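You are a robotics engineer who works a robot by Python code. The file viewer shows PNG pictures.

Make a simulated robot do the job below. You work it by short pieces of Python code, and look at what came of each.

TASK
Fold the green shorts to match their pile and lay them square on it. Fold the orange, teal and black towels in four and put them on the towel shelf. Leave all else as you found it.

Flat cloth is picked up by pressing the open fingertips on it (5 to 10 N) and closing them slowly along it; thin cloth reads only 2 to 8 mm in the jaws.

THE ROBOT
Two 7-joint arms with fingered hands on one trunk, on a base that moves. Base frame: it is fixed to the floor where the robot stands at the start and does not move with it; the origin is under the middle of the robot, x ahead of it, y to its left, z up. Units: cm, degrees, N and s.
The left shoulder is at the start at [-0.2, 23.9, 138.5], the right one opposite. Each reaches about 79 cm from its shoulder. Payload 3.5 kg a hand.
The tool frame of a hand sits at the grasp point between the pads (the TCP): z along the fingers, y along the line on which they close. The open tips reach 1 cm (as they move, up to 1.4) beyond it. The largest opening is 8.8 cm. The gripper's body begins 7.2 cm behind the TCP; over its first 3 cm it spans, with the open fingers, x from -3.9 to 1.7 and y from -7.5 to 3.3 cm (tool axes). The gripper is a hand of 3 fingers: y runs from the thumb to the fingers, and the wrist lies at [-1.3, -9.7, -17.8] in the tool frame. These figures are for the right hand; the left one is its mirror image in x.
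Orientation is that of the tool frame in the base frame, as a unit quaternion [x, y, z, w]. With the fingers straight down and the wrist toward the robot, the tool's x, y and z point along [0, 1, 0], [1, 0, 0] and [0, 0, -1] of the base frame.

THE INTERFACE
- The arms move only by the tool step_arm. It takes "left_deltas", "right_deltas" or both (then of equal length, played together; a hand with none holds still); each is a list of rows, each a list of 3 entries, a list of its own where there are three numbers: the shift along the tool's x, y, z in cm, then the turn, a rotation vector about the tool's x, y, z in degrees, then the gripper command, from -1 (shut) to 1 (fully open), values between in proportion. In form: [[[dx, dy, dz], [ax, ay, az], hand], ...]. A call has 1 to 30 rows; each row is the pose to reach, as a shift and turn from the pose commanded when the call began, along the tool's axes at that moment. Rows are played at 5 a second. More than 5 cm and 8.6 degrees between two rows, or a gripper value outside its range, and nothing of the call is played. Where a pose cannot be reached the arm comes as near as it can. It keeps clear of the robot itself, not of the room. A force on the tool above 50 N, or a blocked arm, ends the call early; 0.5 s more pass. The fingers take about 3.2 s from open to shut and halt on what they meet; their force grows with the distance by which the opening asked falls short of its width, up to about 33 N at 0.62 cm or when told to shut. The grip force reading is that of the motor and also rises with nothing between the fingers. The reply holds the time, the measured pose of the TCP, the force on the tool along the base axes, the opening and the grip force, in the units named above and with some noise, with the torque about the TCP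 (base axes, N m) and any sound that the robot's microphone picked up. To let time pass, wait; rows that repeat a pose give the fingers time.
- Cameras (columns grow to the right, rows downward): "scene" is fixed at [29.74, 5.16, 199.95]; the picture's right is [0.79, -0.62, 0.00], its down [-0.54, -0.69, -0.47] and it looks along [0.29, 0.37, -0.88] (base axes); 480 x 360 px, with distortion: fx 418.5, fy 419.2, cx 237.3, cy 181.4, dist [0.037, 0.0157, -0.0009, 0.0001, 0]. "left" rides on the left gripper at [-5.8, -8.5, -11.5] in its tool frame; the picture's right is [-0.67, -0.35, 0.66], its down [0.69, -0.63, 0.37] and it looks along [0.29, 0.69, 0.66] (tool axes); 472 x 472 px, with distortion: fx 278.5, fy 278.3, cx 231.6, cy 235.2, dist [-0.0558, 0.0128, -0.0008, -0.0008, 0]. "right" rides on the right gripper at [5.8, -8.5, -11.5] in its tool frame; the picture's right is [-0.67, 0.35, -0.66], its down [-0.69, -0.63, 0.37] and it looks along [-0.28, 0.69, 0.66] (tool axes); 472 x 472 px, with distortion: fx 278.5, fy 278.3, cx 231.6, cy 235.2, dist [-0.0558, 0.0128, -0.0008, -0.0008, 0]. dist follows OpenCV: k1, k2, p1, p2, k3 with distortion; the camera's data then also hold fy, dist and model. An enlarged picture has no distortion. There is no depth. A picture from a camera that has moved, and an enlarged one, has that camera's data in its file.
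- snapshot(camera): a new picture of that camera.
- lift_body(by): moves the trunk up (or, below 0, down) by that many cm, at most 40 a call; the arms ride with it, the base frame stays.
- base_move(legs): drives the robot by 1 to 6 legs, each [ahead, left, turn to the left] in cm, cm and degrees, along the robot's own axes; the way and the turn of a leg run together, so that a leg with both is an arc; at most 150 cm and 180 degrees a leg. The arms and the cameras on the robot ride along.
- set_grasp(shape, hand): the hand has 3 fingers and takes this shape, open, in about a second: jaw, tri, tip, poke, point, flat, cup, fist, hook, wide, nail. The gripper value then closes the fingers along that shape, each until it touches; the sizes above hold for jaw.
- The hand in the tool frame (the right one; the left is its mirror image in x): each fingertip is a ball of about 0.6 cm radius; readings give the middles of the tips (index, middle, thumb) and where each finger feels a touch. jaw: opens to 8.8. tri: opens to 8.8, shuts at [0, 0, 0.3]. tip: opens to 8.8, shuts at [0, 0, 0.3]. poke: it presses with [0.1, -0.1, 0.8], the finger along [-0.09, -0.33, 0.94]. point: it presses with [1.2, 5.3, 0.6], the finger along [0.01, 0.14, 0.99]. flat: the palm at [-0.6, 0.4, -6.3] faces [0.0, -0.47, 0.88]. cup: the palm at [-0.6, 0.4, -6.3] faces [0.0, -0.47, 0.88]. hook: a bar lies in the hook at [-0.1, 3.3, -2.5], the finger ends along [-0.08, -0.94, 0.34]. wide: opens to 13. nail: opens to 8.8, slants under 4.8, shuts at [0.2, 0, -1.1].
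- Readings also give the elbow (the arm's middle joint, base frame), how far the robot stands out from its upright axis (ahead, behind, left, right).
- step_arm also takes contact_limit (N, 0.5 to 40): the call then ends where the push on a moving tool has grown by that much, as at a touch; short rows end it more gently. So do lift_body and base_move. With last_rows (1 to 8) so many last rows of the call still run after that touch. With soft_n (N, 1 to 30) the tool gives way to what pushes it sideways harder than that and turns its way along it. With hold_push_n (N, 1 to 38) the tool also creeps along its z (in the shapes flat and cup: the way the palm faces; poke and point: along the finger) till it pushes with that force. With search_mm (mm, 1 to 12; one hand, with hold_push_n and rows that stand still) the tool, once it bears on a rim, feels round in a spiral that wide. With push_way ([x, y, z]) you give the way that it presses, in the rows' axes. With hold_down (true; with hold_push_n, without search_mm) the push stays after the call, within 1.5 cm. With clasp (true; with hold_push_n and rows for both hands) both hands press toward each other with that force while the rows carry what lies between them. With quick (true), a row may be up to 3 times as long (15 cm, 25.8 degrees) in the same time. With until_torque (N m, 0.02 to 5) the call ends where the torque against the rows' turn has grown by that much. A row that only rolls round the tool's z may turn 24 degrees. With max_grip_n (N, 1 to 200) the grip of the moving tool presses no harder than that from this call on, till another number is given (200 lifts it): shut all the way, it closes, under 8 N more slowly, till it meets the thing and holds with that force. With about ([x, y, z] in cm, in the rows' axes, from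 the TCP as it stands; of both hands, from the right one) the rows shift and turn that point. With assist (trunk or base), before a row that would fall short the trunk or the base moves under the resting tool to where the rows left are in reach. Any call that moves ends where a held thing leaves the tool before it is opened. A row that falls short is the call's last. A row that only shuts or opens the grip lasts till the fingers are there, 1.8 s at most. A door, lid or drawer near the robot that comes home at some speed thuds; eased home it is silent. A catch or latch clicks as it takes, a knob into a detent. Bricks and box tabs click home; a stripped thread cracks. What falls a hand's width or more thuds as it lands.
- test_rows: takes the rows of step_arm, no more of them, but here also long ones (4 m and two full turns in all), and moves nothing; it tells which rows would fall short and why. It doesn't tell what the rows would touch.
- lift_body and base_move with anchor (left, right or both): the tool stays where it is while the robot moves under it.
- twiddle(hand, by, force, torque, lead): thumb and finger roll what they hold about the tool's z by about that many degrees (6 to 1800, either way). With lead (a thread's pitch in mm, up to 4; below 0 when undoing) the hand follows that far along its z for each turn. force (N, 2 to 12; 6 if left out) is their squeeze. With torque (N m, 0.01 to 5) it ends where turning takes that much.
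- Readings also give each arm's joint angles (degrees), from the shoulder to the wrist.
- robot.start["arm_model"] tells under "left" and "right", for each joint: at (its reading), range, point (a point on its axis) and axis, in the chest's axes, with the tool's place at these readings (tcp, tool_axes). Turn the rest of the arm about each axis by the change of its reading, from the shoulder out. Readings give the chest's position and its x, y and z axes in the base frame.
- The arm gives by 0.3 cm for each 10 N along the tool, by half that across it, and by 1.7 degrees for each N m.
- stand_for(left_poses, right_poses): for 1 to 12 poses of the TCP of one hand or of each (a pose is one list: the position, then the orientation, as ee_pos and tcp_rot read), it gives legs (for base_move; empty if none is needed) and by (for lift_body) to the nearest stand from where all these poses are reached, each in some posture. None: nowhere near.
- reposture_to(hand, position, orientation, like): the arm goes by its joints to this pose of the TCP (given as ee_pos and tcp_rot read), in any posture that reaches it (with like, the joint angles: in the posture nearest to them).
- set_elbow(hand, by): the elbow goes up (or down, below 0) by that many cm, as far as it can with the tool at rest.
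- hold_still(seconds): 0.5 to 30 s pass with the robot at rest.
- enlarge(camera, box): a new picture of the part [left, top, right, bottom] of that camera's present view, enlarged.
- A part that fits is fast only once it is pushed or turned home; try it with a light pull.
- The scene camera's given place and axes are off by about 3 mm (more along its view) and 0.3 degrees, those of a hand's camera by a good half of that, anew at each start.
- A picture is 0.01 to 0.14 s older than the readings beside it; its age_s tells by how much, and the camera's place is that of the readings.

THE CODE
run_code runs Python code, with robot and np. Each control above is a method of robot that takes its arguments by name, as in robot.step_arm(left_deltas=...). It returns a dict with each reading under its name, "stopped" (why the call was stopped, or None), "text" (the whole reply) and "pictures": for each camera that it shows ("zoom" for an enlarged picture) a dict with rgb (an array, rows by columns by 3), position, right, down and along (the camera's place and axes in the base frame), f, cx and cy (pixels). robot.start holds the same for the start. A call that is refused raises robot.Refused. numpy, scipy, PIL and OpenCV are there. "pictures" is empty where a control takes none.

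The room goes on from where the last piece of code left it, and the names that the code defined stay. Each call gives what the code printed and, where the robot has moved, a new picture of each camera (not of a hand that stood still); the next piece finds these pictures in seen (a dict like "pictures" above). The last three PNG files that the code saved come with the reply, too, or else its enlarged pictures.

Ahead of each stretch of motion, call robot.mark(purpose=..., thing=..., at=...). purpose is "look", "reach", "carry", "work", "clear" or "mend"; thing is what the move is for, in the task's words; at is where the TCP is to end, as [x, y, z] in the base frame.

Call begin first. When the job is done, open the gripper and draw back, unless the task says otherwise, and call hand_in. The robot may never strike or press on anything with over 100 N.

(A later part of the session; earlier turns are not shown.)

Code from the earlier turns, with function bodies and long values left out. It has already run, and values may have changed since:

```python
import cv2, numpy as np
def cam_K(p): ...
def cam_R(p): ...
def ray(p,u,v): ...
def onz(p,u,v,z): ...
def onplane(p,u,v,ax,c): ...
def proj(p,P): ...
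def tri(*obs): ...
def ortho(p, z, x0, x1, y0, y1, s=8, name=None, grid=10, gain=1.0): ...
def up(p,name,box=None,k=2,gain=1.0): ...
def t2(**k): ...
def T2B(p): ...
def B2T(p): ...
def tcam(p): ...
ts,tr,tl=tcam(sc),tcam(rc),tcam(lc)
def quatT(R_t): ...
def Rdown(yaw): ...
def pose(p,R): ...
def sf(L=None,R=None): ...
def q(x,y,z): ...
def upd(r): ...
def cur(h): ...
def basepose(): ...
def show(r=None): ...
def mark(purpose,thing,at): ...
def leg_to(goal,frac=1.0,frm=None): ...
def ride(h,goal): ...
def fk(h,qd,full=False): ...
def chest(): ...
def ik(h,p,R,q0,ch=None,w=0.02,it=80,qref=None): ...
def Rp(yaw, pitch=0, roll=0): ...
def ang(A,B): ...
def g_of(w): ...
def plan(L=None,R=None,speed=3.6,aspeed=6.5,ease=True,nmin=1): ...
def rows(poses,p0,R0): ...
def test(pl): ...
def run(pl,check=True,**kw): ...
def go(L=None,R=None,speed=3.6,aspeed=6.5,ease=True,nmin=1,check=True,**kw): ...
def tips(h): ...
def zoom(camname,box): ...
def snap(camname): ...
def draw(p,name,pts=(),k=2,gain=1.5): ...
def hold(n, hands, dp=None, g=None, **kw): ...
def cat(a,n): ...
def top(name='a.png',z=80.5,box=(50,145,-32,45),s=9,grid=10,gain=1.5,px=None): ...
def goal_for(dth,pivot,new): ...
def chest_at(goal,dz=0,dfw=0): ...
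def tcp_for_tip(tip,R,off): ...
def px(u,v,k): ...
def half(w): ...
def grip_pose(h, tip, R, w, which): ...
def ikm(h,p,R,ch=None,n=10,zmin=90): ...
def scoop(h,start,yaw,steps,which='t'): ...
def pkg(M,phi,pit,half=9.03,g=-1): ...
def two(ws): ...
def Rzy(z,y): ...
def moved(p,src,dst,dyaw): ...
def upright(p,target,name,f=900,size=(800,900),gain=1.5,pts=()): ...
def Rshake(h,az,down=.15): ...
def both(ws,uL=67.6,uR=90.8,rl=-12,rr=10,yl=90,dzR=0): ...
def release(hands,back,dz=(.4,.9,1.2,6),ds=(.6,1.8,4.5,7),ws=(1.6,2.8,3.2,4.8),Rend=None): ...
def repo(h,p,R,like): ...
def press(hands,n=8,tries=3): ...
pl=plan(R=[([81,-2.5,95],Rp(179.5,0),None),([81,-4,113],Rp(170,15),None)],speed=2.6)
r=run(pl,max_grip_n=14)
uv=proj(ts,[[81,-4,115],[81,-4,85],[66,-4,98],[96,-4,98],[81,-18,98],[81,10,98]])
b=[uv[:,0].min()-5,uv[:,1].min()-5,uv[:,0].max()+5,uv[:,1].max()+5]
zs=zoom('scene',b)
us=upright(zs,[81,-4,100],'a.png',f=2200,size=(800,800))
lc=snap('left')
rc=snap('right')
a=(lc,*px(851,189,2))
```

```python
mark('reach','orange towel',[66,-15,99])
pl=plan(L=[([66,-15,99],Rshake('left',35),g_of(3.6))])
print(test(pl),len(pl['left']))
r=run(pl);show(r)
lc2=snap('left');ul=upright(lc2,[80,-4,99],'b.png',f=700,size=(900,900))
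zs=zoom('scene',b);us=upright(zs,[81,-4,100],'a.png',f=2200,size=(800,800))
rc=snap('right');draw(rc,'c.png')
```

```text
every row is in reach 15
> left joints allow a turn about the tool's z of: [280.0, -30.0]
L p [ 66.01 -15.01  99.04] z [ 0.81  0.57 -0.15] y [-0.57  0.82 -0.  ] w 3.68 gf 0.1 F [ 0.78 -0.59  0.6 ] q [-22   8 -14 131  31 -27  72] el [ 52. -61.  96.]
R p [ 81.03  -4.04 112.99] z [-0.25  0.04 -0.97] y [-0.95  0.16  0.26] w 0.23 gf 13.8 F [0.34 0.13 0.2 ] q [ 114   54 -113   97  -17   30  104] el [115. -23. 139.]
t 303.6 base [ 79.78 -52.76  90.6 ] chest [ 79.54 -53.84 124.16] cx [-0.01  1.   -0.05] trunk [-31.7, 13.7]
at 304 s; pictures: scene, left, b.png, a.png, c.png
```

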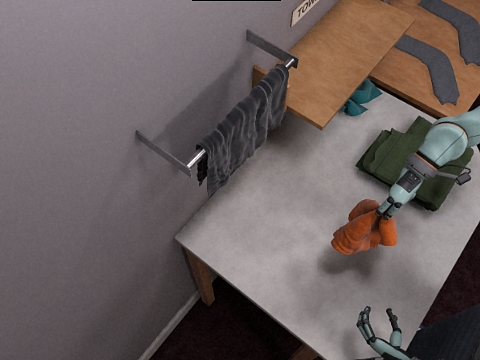

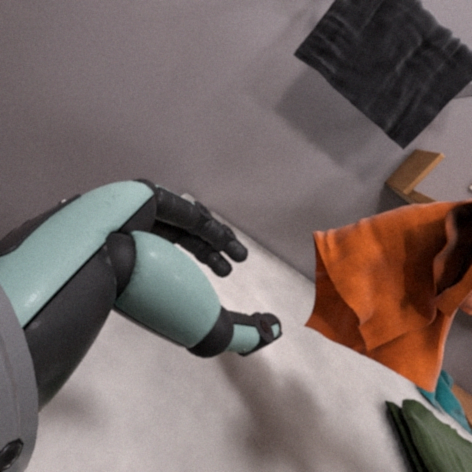

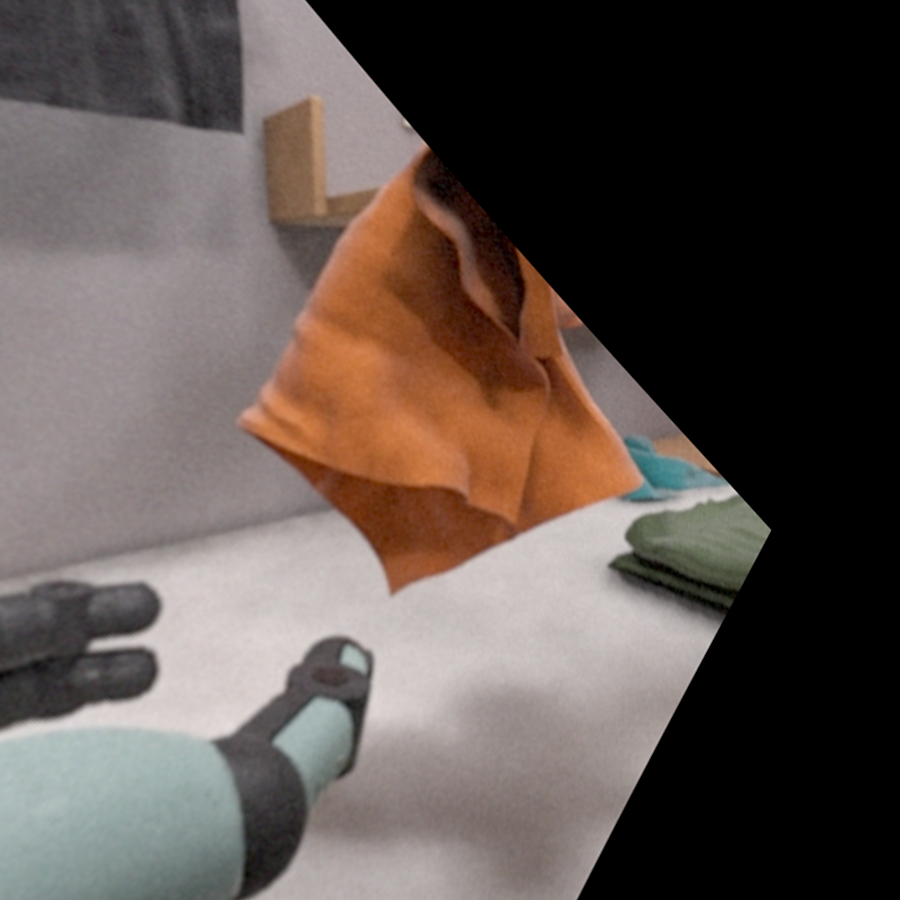

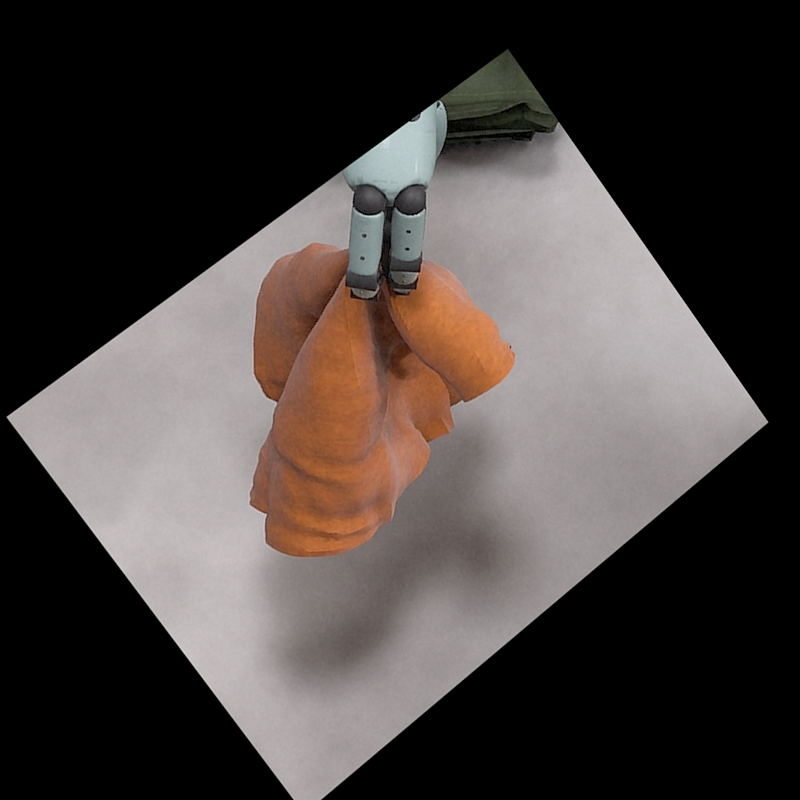

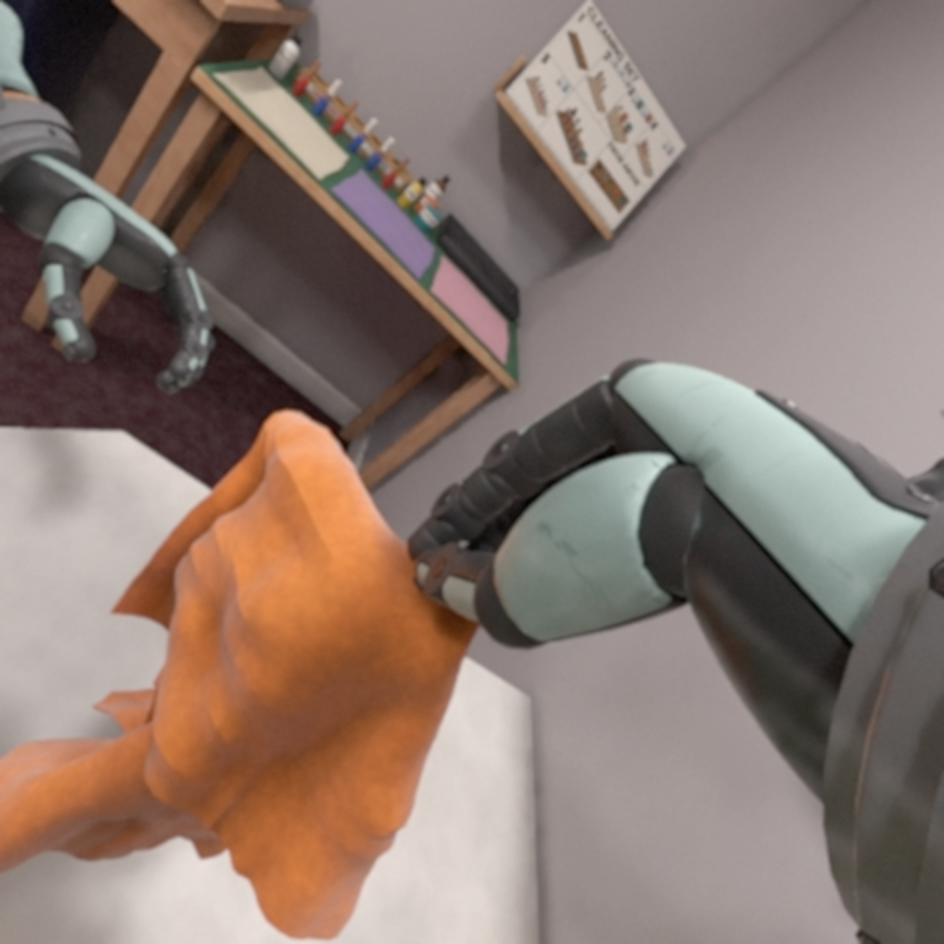

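```python
c={'low':(ul,393,594),'midc':(ul,514,525),'rightc':(ul,643,485),'upper':(ul,520,340),'upper2':(ul,560,357),'bump':(ul,468,497),'leftend':(ul,240,422)}
o={'r1':(rc,*px(115,611,2)),'r2':(rc,*px(96,706,2)),'s1':(us,452,433),'s2':(us,514,357),'s3':(us,465,403),'s4':(us,250,503),'l0':(lc,*px(851,189,2)),'l0b':(lc,*px(632,150,2))}
for k,a in c.items():
    for n,b_ in o.items():
        X,e=tri(a,b_)
        if e[0]<.6: print(k,n,X.round(1),e)
uv=proj(lc2,[[80,-5,99]])[0];print(uv)
zl=zoom('left',[300,190,472,400]);upright(zl,[80,-4,99],'b.png',f=1300,size=(900,900))
```

```text
low s4 [81.4  4.2 88.3] [0.48, 0.48]
low l0 [80.4  1.8 89.7] [0.07, 0.07]
midc r2 [80.9 -7.1 96.3] [0.13, 0.13]
midc s1 [81.1 -6.8 96. ] [0.17, 0.17]
rightc s2 [ 84.6 -10.4  98. ] [0.4, 0.4]
upper2 r1 [ 81.   -9.4 103.6] [0.11, 0.11]
upper2 r2 [ 83.2  -7.9 103.1] [0.43, 0.43]
upper2 s2 [ 81.2  -9.6 103.6] [0.17, 0.17]
bump r1 [77.8 -8.5 98.3] [0.24, 0.24]
bump s1 [79.7 -6.4 97.7] [0.47, 0.47]
leftend l0 [ 66.5 -15.4 103.7] [0.26, 0.26]
leftend l0b [ 72.7   1.7 100.2] [0.06, 0.06]
[373.4  311.16]
at 304 s; pictures: b.png
```

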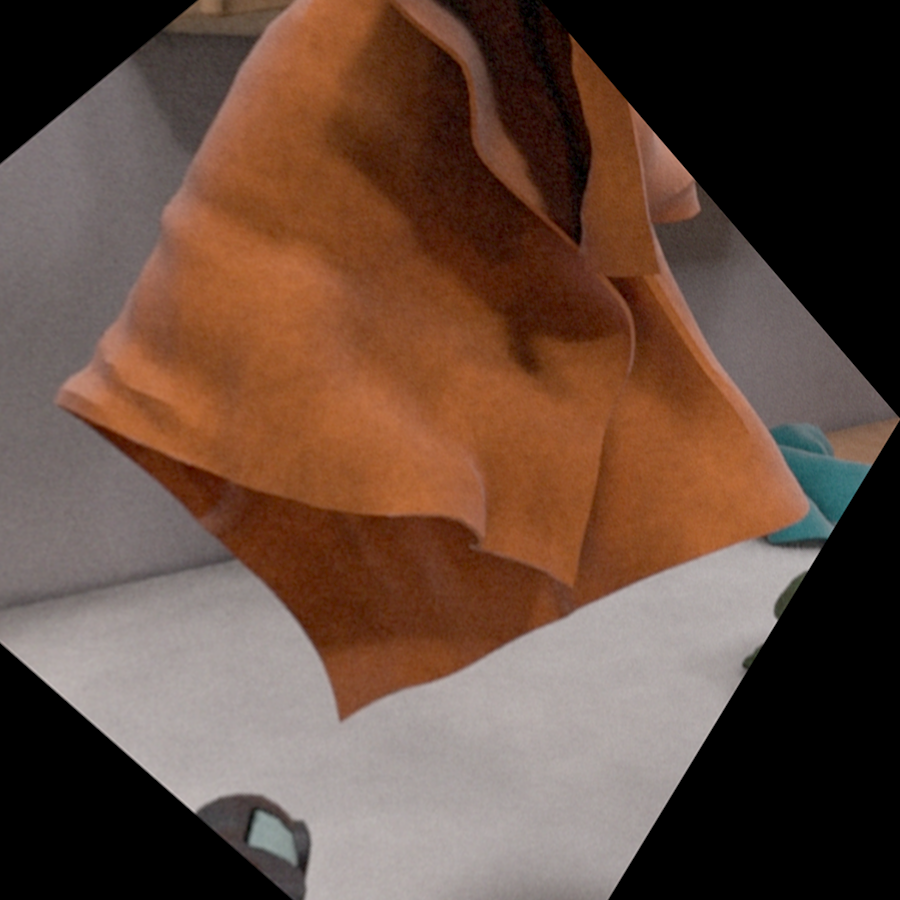

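```python
uz=upright(zl,[80,-4,99],'b.png',f=1300,size=(900,900))
def edge_dir(o1,o2):
    ns=[]
    for p,a,b_ in(o1,o2):
        w1=ray(p,*a)[1];w2=ray(p,*b_)[1];ns.append(np.cross(w1,w2))
    d=np.cross(*ns);d/=np.linalg.norm(d)
    p,a,b_=o1
    if d@(ray(p,*b_)[1]-ray(p,*a)[1])<0:d=-d
    return d,np.degrees(np.arcsin(np.linalg.norm(np.cross(ns[0],ns[1]))/np.linalg.norm(ns[0])/np.linalg.norm(ns[1])))
uv=proj(ts,[[81,-7,98]])[0]
z2=zoom('scene',[uv[0]-22,uv[1]-22,uv[0]+22,uv[1]+22]);u2=upright(z2,[81,-7,98],'a.png',f=7000,size=(700,700))
uv=proj(rc,[[81,-7,98]])[0];print(uv)
z3=zoom('right',[0,270,130,400]);draw(z3,'c.png',k=1.5);print(z3['rgb'].shape)
```

```text
[ 55.46 348.85]
(472, 472, 3)
at 304 s; pictures: b.png, a.png, c.png
```

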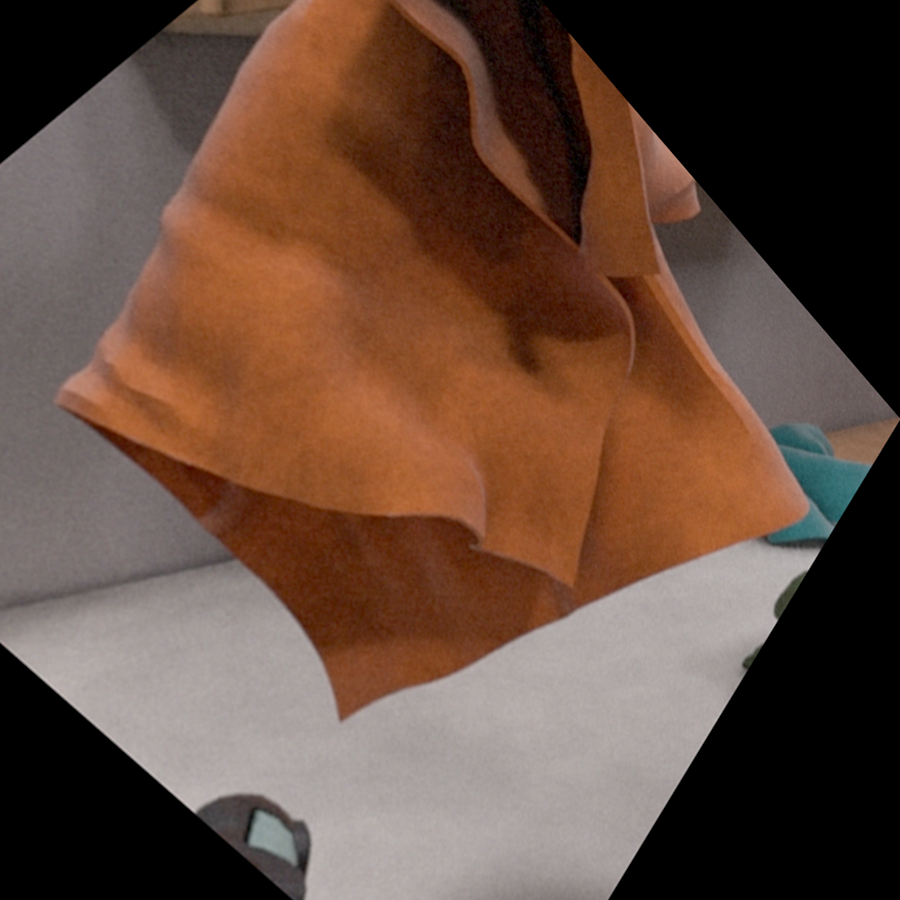

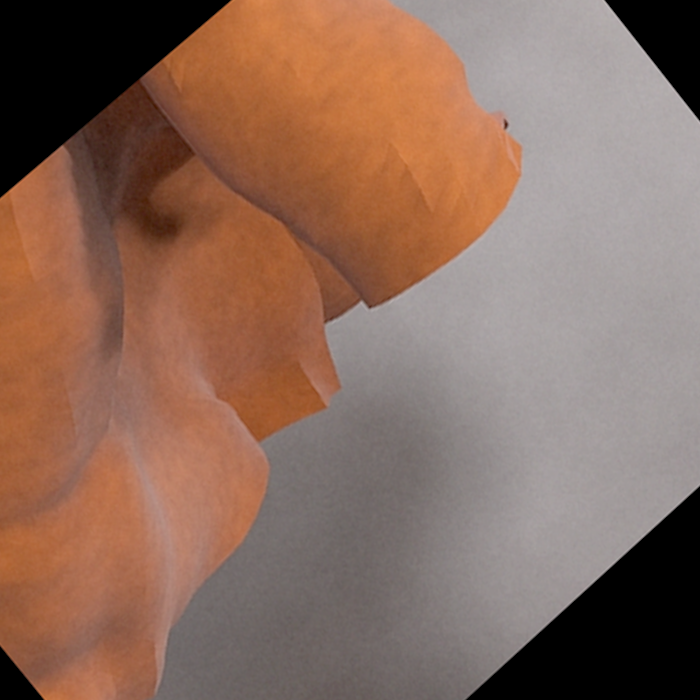

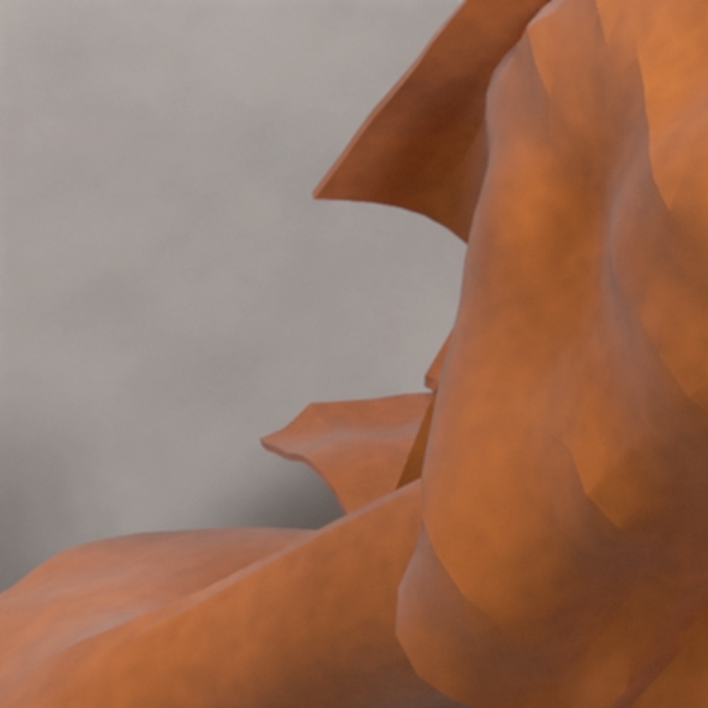

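```python
mark('mend','orange towel',[80,-3,118])
for yaw in (100,110):
    pl=plan(R=[([80,-3,118],Rp(yaw,25),None)],aspeed=5.5)
    t=test(pl);print(yaw,t)
    if 'every row is in reach' in t: break
r=run(pl);show(r)
robot.hold_still(seconds=1.0)
def views(target,h='left',fs=3000,fh=1100,half=16):
    uv=proj(ts,[np.array(target)+d for d in np.r_[np.eye(3),-np.eye(3)]*half])
    c=uv.mean(0);s=max(np.ptp(uv[:,0]),np.ptp(uv[:,1]))/2
    zs=zoom('scene',[max(0,c[0]-s),max(0,c[1]-s),min(480,c[0]+s),min(360,c[1]+s)]);us=upright(zs,target,'a.png',f=fs,size=(800,800))
    hc=snap(h);uv=proj(hc,[target])[0];d=np.linalg.norm(np.array(hc['position'])-target);s=min(236,278*half/d)
    x0=np.clip(uv[0]-s,0,472-2*s);y0=np.clip(uv[1]-s,0,472-2*s)
    zl=zoom(h,[x0,y0,x0+2*s,y0+2*s]);ul=upright(zl,target,'b.png',f=fh,size=(900,900))
    return us,ul
us,ul=views([80,-2,101])
```

```text
100 every row is in reach
> right joints allow a turn about the tool's z of: [60.0, -210.0]
L p [ 65.93 -14.97  99.01] z [ 0.81  0.56 -0.15] y [-0.57  0.82 -0.  ] w 3.68 gf 0.1 F [ 1.88 -1.16  0.7 ] q [-22   8 -14 131  31 -27  72] el [ 52. -61.  96.]
R p [ 79.99  -2.99 118.03] z [-0.07  0.42 -0.91] y [-0.15  0.89  0.42] w 0.2 gf 14.0 F [-0.24 -0.15 -0.8 ] q [ 139   38 -123  119   62  -62  143] el [104. -27. 149.]
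t 306.8 base [ 79.79 -52.76  90.6 ] chest [ 79.47 -53.87 124.15] cx [-0.01  1.   -0.05] trunk [-31.7, 13.7]
at 310 s; pictures: scene, right, a.png, b.png
```

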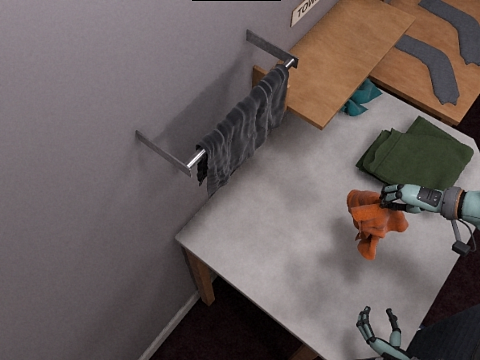

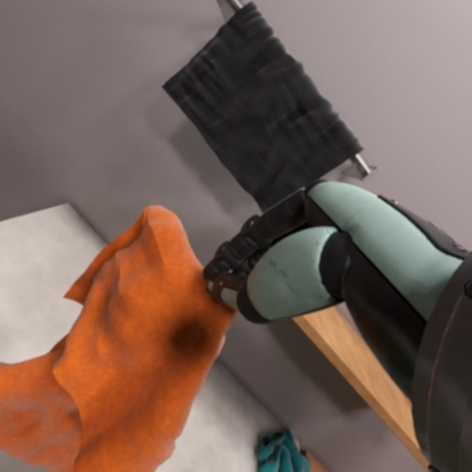

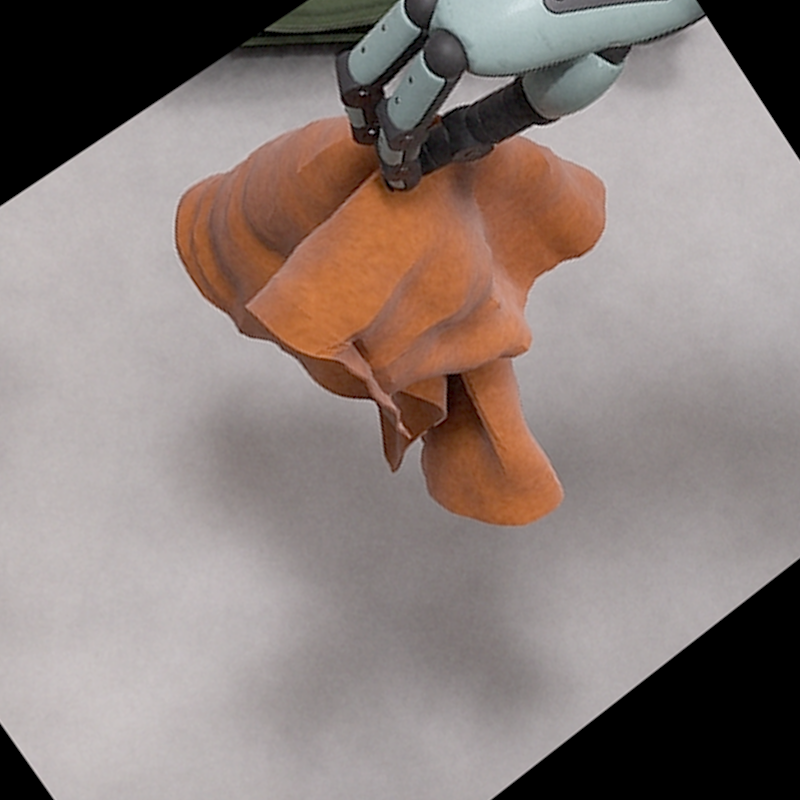

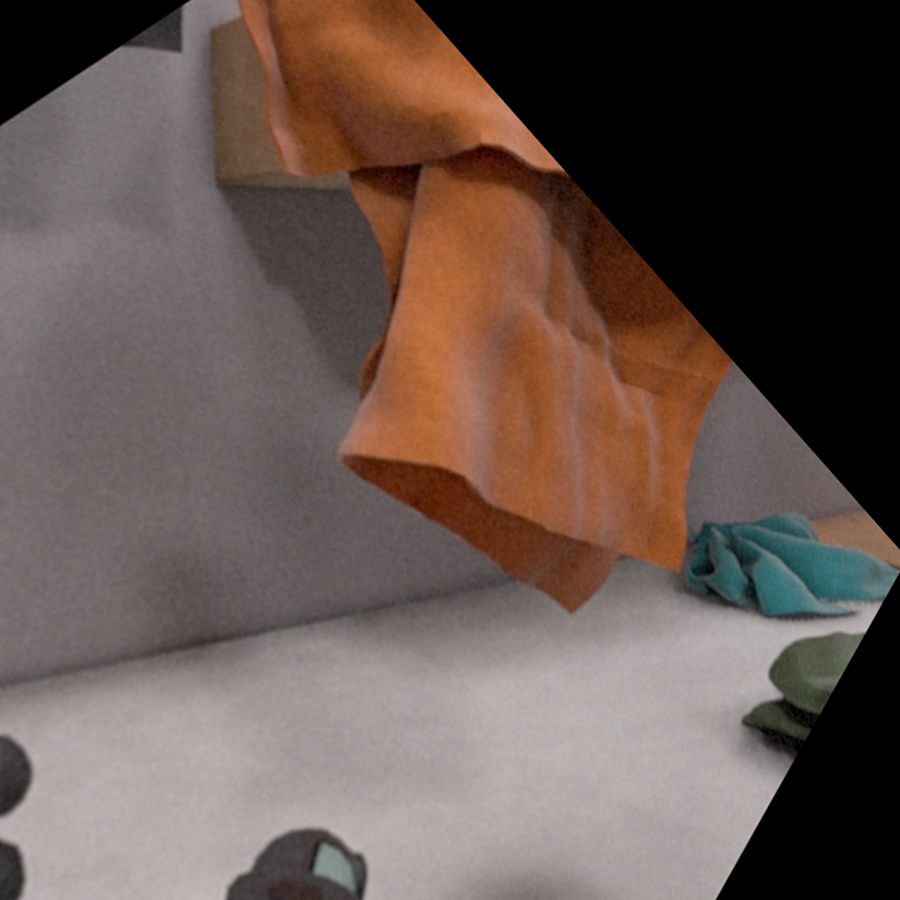

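```python
rc=snap('right')
for n,a in {'upperc':(ul,290,175),'upperedge':(ul,245,10),'c_low':(ul,573,612),'c_r':(ul,683,570),'fold':(ul,340,458),'bend':(ul,483,145)}.items():
    for m,b_ in {'s410':(us,410,436),'s395':(us,395,470),'s246':(us,246,307),'s445':(us,446,420),'s530':(us,530,350),'s520':(us,520,523),'s335':(us,335,355),'r':(rc,64,296)}.items():
        X,e=tri(a,b_)
        if e[0]<.6: print(n,m,X.round(1),e)
for m,b_ in {'s410':(us,410,436),'s395':(us,395,470),'s246':(us,246,307)}.items(): print(m,tri((rc,64,296),b_))
uv=proj(ts,[[75,-3,108]])[0]
z2=zoom('scene',[uv[0]-22,uv[1]-22,uv[0]+22,uv[1]+22]);u2=upright(z2,[75,-3,108],'a.png',f=6000,size=(700,700))
lc=snap('left');draw(lc,'b.png')
z3=zoom('right',[30,180,230,380]);draw(z3,'c.png',k=1.5)
```

```text
upperc s410 [ 74.9  -2.3 108.5] [0.04, 0.04]
upperc s445 [ 74.9  -3.3 108.7] [0.47, 0.47]
upperc s520 [ 72.4  -6.3 108. ] [0.56, 0.56]
upperc r [ 74.7  -2.4 108.7] [0.23, 0.23]
upperedge s410 [ 73.4  -2.5 112.2] [0.35, 0.35]
upperedge s246 [ 76.6   3.2 113.8] [0.33, 0.33]
upperedge s445 [ 73.5  -3.4 112.2] [0.15, 0.15]
upperedge s335 [ 75.3   0.3 113.1] [0.28, 0.28]
c_r s530 [84.  -7.2 97.9] [0.29, 0.29]
fold s395 [ 76.8  -1.7 101.2] [0.26, 0.26]
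fold s520 [ 74.3  -6.2 102.1] [0.21, 0.21]
bend s530 [ 77.8  -6.5 109.1] [0.04, 0.04]
s410 (array([ 74.55,  -2.36, 108.94]), [0.09, 0.09])
s395 (array([ 74.15,  -1.66, 107.81]), [0.27, 0.27])
s246 (array([ 76.69,   1.3 , 108.38]), [3.46, 3.46])
at 310 s; pictures: a.png, b.png, c.png
```

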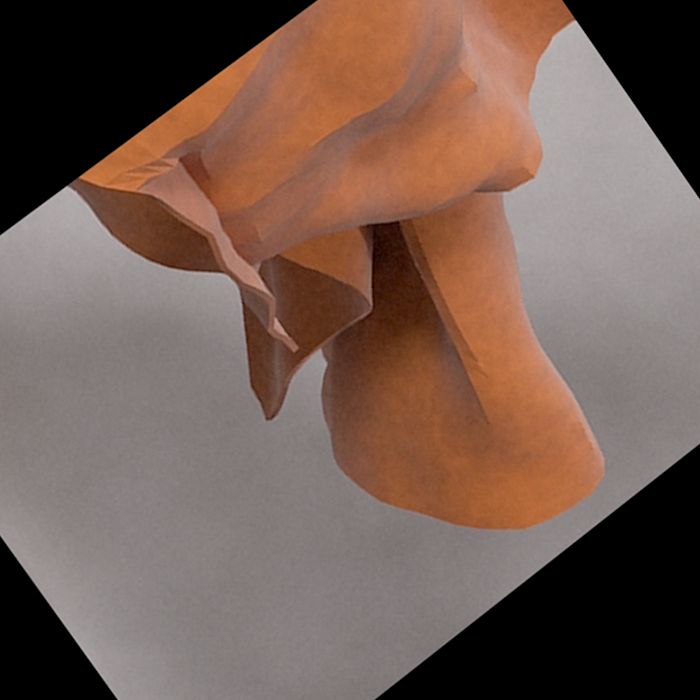

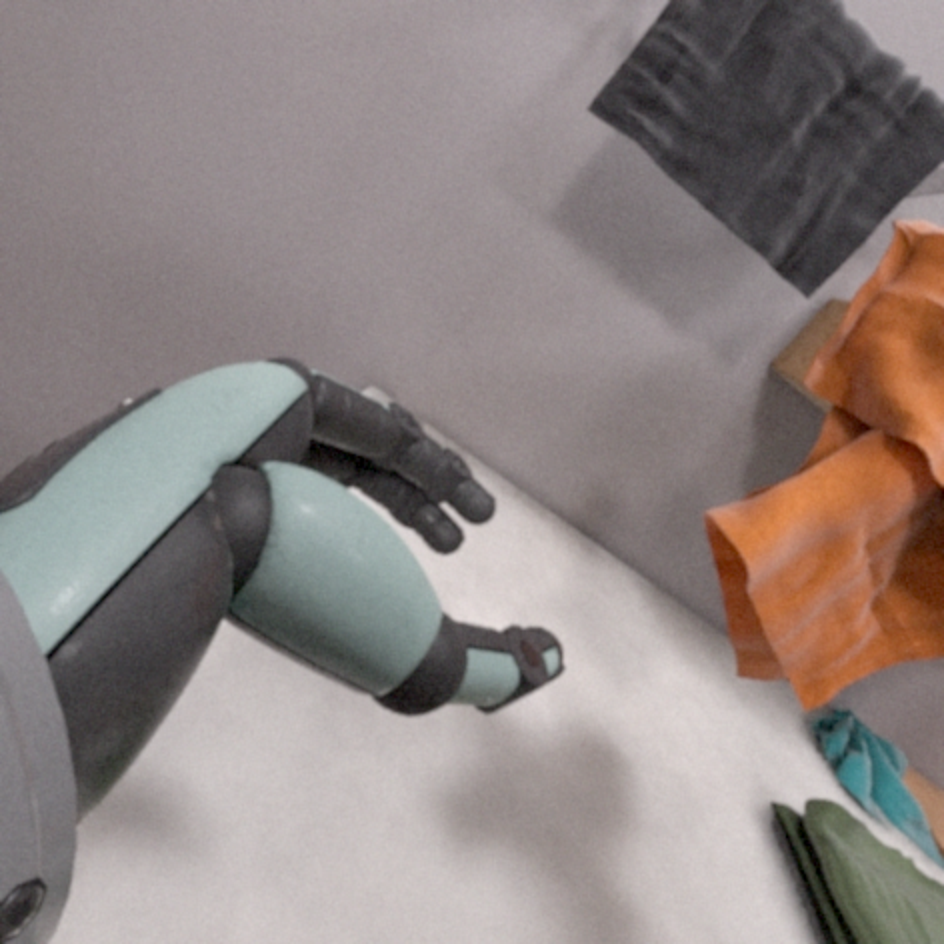

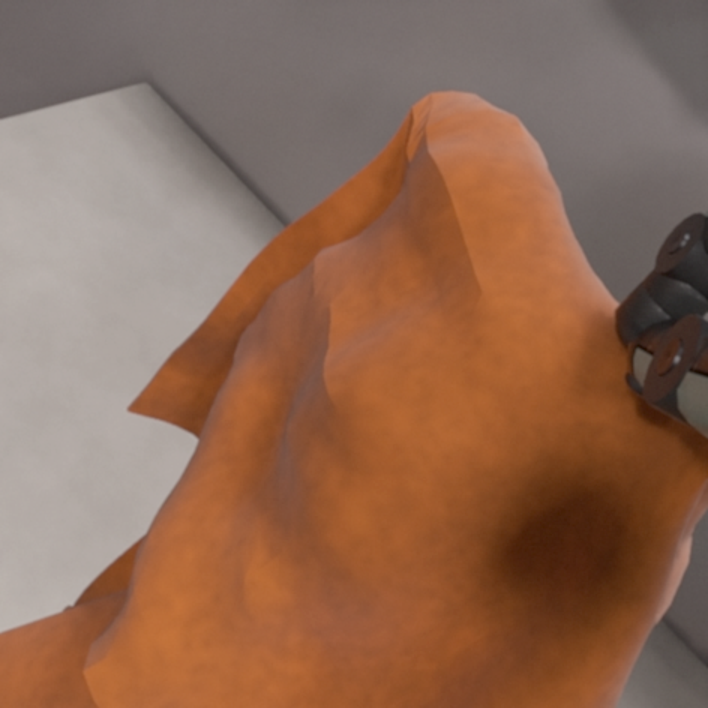

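```python
G=np.array([75.8,-1.0,110.2]);RG=Rshake('left',35)
mark('reach','orange towel',G)
pl=plan(L=[(G-RG[:,2]*8+[0,-1,-2],RG,g_of(3.4)),(G-RG[:,2]*4.5,RG,None)])
r=run(pl);show(r)
lc=snap('left');upright(lc,G,'b.png',f=900,size=(900,900),pts=[G,[74.7,-2.35,108.7]])
uv=proj(ts,[G])[0]
z2=zoom('scene',[uv[0]-25,uv[1]-25,uv[0]+25,uv[1]+25]);u2=upright(z2,G,'a.png',f=6000,size=(700,700),pts=[G,G+RG[:,1]*2.3,G-RG[:,1]*2.3])
```

```text
> left joints allow a turn about the tool's z of: [300.0, -40.0]
L p [ 72.25  -3.64 110.94] z [ 0.81  0.56 -0.15] y [-0.57  0.82 -0.  ] w 3.36 gf 0.1 F [ 0.77 -1.1   0.7 ] q [ 14  12 -20 128  13 -60 118] el [ 50. -41.  96.]
R p [ 79.96  -3.04 117.99] z [-0.07  0.42 -0.91] y [-0.15  0.89  0.42] w 0.2 gf 13.5 F [-0.66  0.67  0.9 ] q [ 139   38 -123  119   62  -62  144] el [104. -27. 149.]
t 311.9 base [ 79.79 -52.76  90.6 ] chest [ 79.5  -53.79 124.27] cx [-0.01  1.   -0.05] trunk [-31.7, 13.7]
at 312 s; pictures: scene, left, b.png, a.png
```

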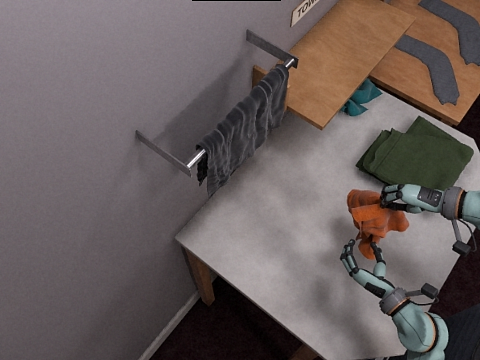

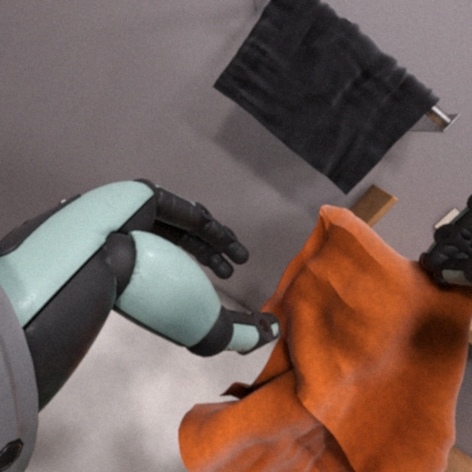

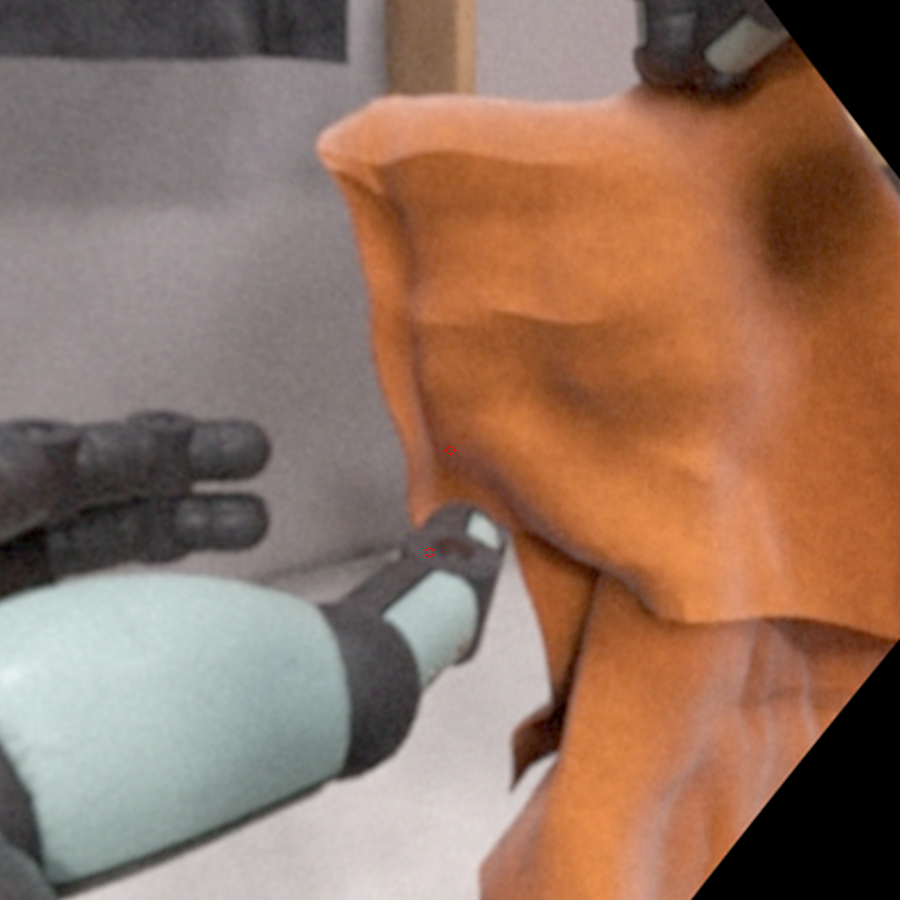

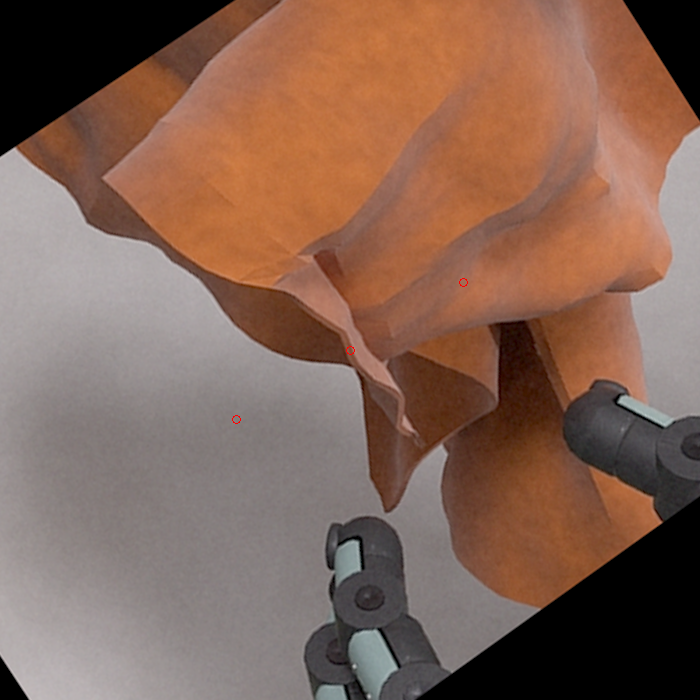

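```python
mark('reach','orange towel',G)
G1=G+RG[:,1]*.6+[0,0,-.1]
pl=plan(L=[(G1,RG,g_of(3.2))],speed=1.6)
pl['left']+=[(G1+(G-G1)*(i+1)/5,RG,g_of(3.2*(1-(i+1)/6))) for i in range(5)]+[(G,RG,-1.)]*3
r=run(pl,max_grip_n=12);show(r)
print([l for l in r['text'].split('\n') if 'left' in l and ('touch' in l or 'tips' in l)])
lc=snap('left');upright(lc,G,'b.png',f=1200,size=(900,900))
z2=zoom('scene',[uv[0]-25,uv[1]-25,uv[0]+25,uv[1]+25]);u2=upright(z2,G,'a.png',f=6000,size=(700,700))
```

```text
> left joints allow a turn about the tool's z of: [300.0, -40.0]
L p [ 75.77  -0.94 110.17] z [ 0.81  0.57 -0.15] y [-0.58  0.82  0.01] w 0.0 gf 12.2 F [ 0.62 -0.86  1.1 ] q [ 21  12 -26 119   5 -58 127] el [ 51. -38.  97.]
R p [ 79.96  -3.01 117.97] z [-0.07  0.42 -0.91] y [-0.15  0.89  0.42] w 0.2 gf 14.3 F [0.77 0.23 1.1 ] q [ 139   38 -123  119   62  -62  143] el [104. -27. 149.]
t 315.4 base [ 79.79 -52.76  90.6 ] chest [ 79.48 -53.76 124.18] cx [-0.01  1.   -0.05] trunk [-31.7, 13.7]
['left_fingertips: [[-0.57, 0.03, 0.29], [0.75, -0.16, 0.36], [0.1, -0.24, 0.28]]']
at 317 s; pictures: scene, left, b.png, a.png
```

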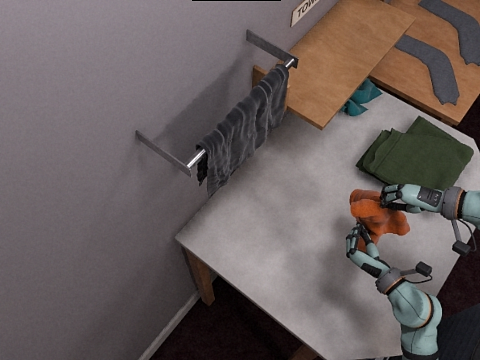

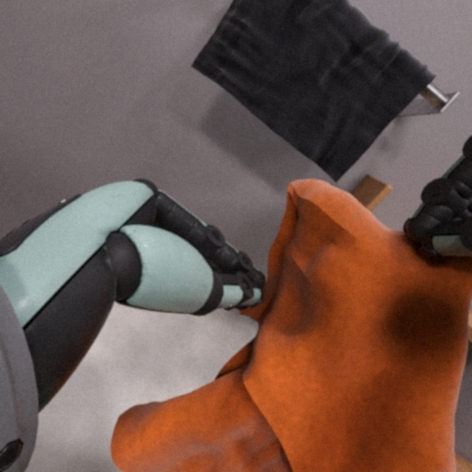

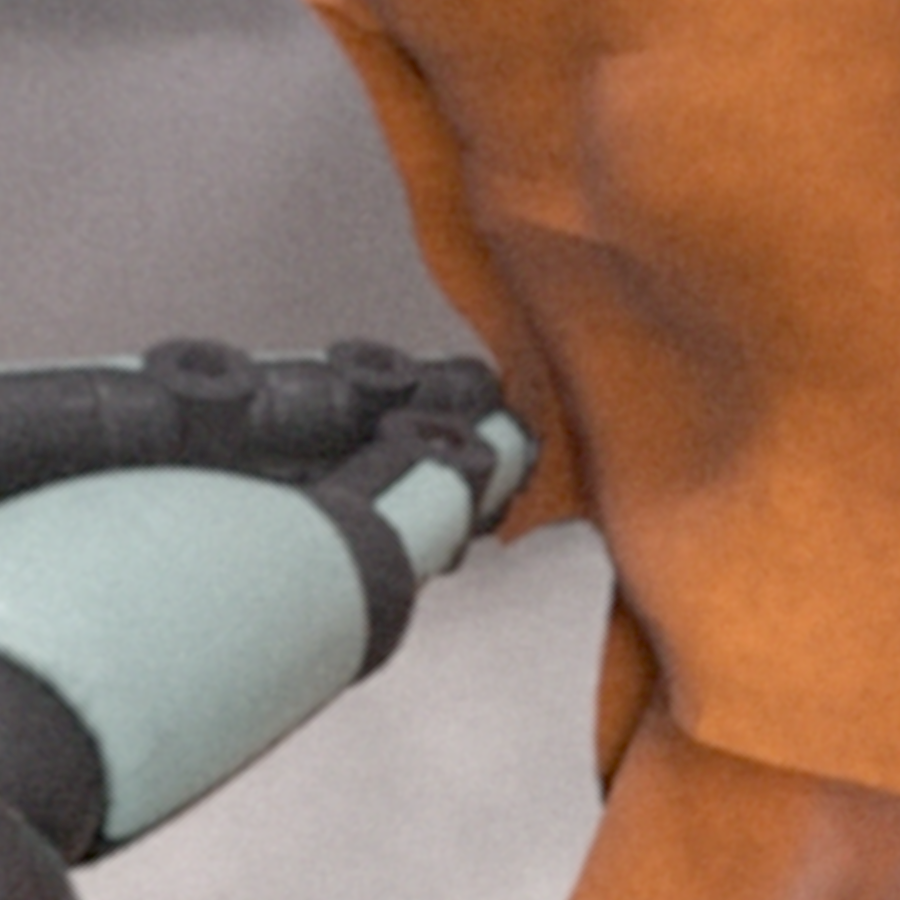

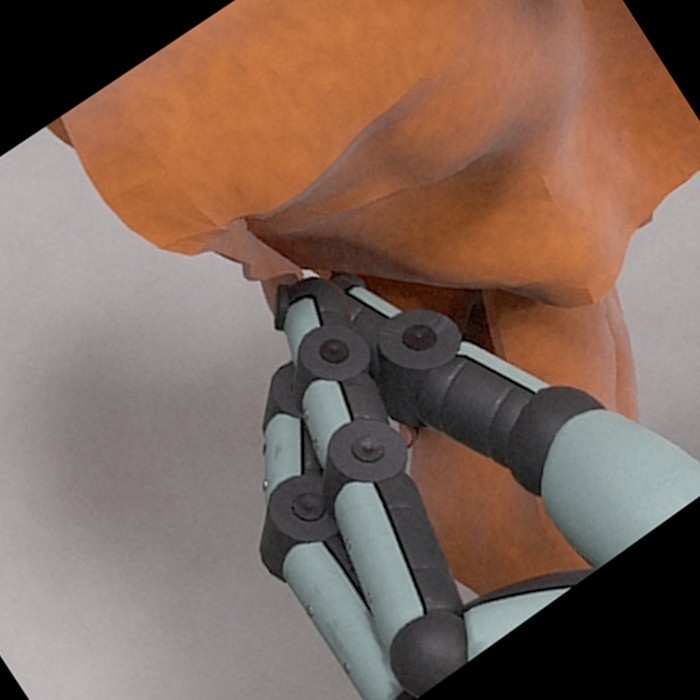

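```python
mark('mend','orange towel',G)
RG2=Rshake('left',50)
G2=G+RG[:,1]*.9-RG[:,2]*.3
pl=plan(L=[(G2,RG2,g_of(2.2))],speed=1.0,aspeed=4,nmin=5)
r=run(cat(pl,2));show(r)
lc=snap('left');ul=upright(lc,G,'b.png',f=1200,size=(900,900))
z2=zoom('scene',[uv[0]-25,uv[1]-25,uv[0]+25,uv[1]+25]);u2=upright(z2,G,'a.png',f=6000,size=(700,700))
z3=zoom('right',[30,180,230,380]);draw(z3,'c.png',k=1.5)
```

```text
> left joints allow a turn about the tool's z of: [300.0, -20.0]
L p [ 75.06  -0.46 110.23] z [ 0.64  0.76 -0.15] y [-0.76  0.64 -0.  ] w 2.2 gf 0.0 F [ 0.68 -1.49  1.1 ] q [ 21   5 -30 118 -13 -70 141] el [ 55. -38.  96.]
R p [ 79.99  -3.   117.97] z [-0.07  0.42 -0.91] y [-0.15  0.89  0.42] w 0.2 gf 14.4 F [-0.55 -0.59  0.5 ] q [ 139   38 -123  119   62  -62  143] el [104. -27. 149.]
t 320.0 base [ 79.79 -52.76  90.6 ] chest [ 79.52 -53.76 124.18] cx [-0.01  1.   -0.05] trunk [-31.7, 13.7]
at 321 s; pictures: scene, left, b.png, a.png, c.png
```

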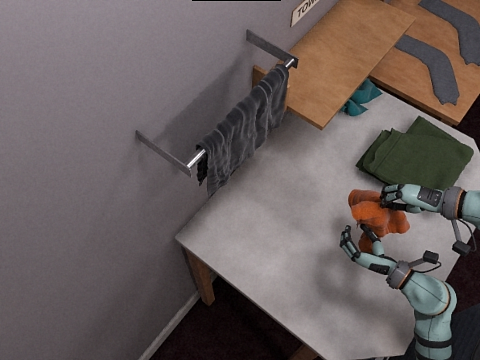

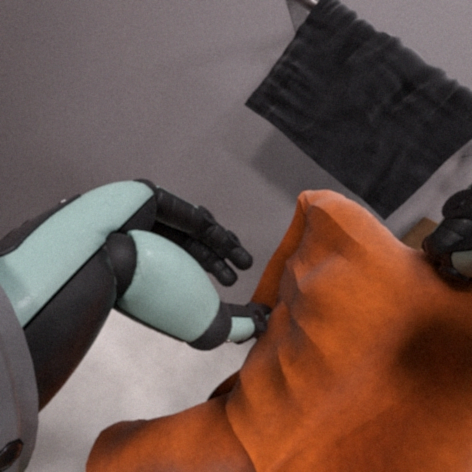

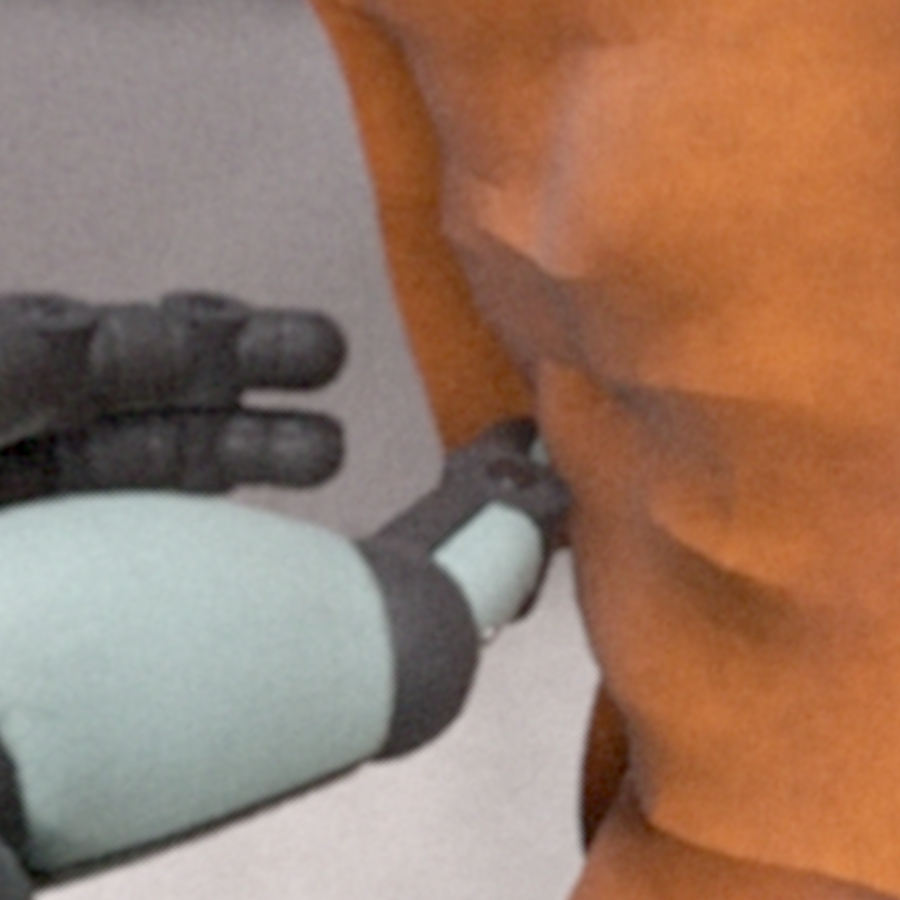

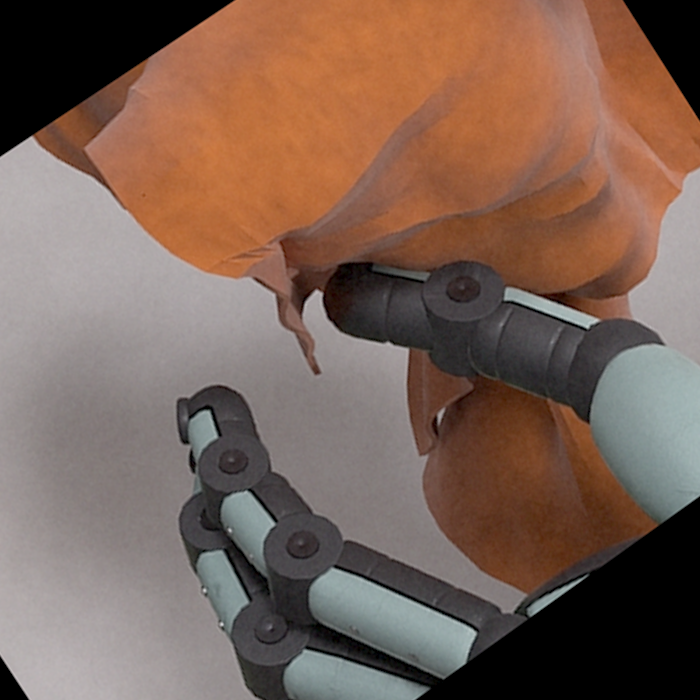

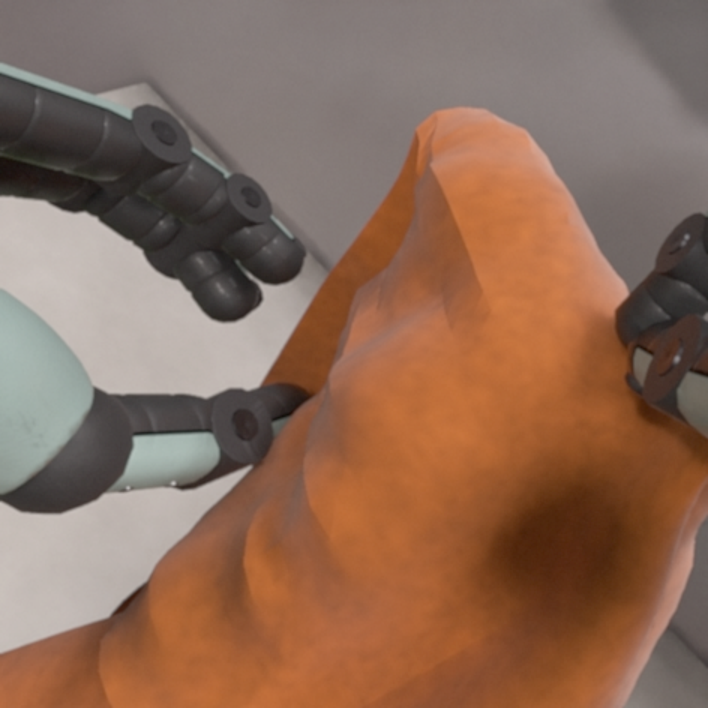

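```python
th=tips('left')[2];print(th)
th2=np.array(th)+[.35,.45,-.15]
RG3=Rshake('left',15)
mark('mend','orange towel',th2)
k=[(grip_pose('left',np.array(th)+(th2-th)*s,Rshake('left',50-35*s),2.2,'t'),Rshake('left',50-35*s),g_of(2.2)) for s in np.linspace(1/6,1,6)]
pl={'left':k+[k[-1]]}
r=run(pl);show(r)
lc=snap('left');ul=upright(lc,G,'b.png',f=1200,size=(900,900))
z2=zoom('scene',[uv[0]-25,uv[1]-25,uv[0]+25,uv[1]+25]);u2=upright(z2,G,'a.png',f=6000,size=(700,700))
z3=zoom('right',[30,180,230,380]);draw(z3,'c.png',k=1.5)
```

```text
[ 76.56  -1.44 110.24]
> left joints allow a turn about the tool's z of: [340.0, -120.0]
L p [ 76.13   0.62 110.2 ] z [ 0.95  0.26 -0.15] y [-0.26  0.97 -0.  ] w 2.2 gf 0.0 F [ 1.61 -0.58  0.8 ] q [ 35  36 -36 111  27 -34 125] el [ 41. -32. 104.]
R p [ 79.97  -3.04 118.01] z [-0.07  0.42 -0.91] y [-0.15  0.89  0.42] w 0.2 gf 14.1 F [-0.63 -0.06 -0.1 ] q [ 139   38 -123  120   62  -62  144] el [104. -27. 149.]
t 322.8 base [ 79.79 -52.76  90.6 ] chest [ 79.46 -53.74 124.21] cx [-0.01  1.   -0.05] trunk [-31.7, 13.7]
at 323 s; pictures: scene, left, b.png, a.png, c.png
```

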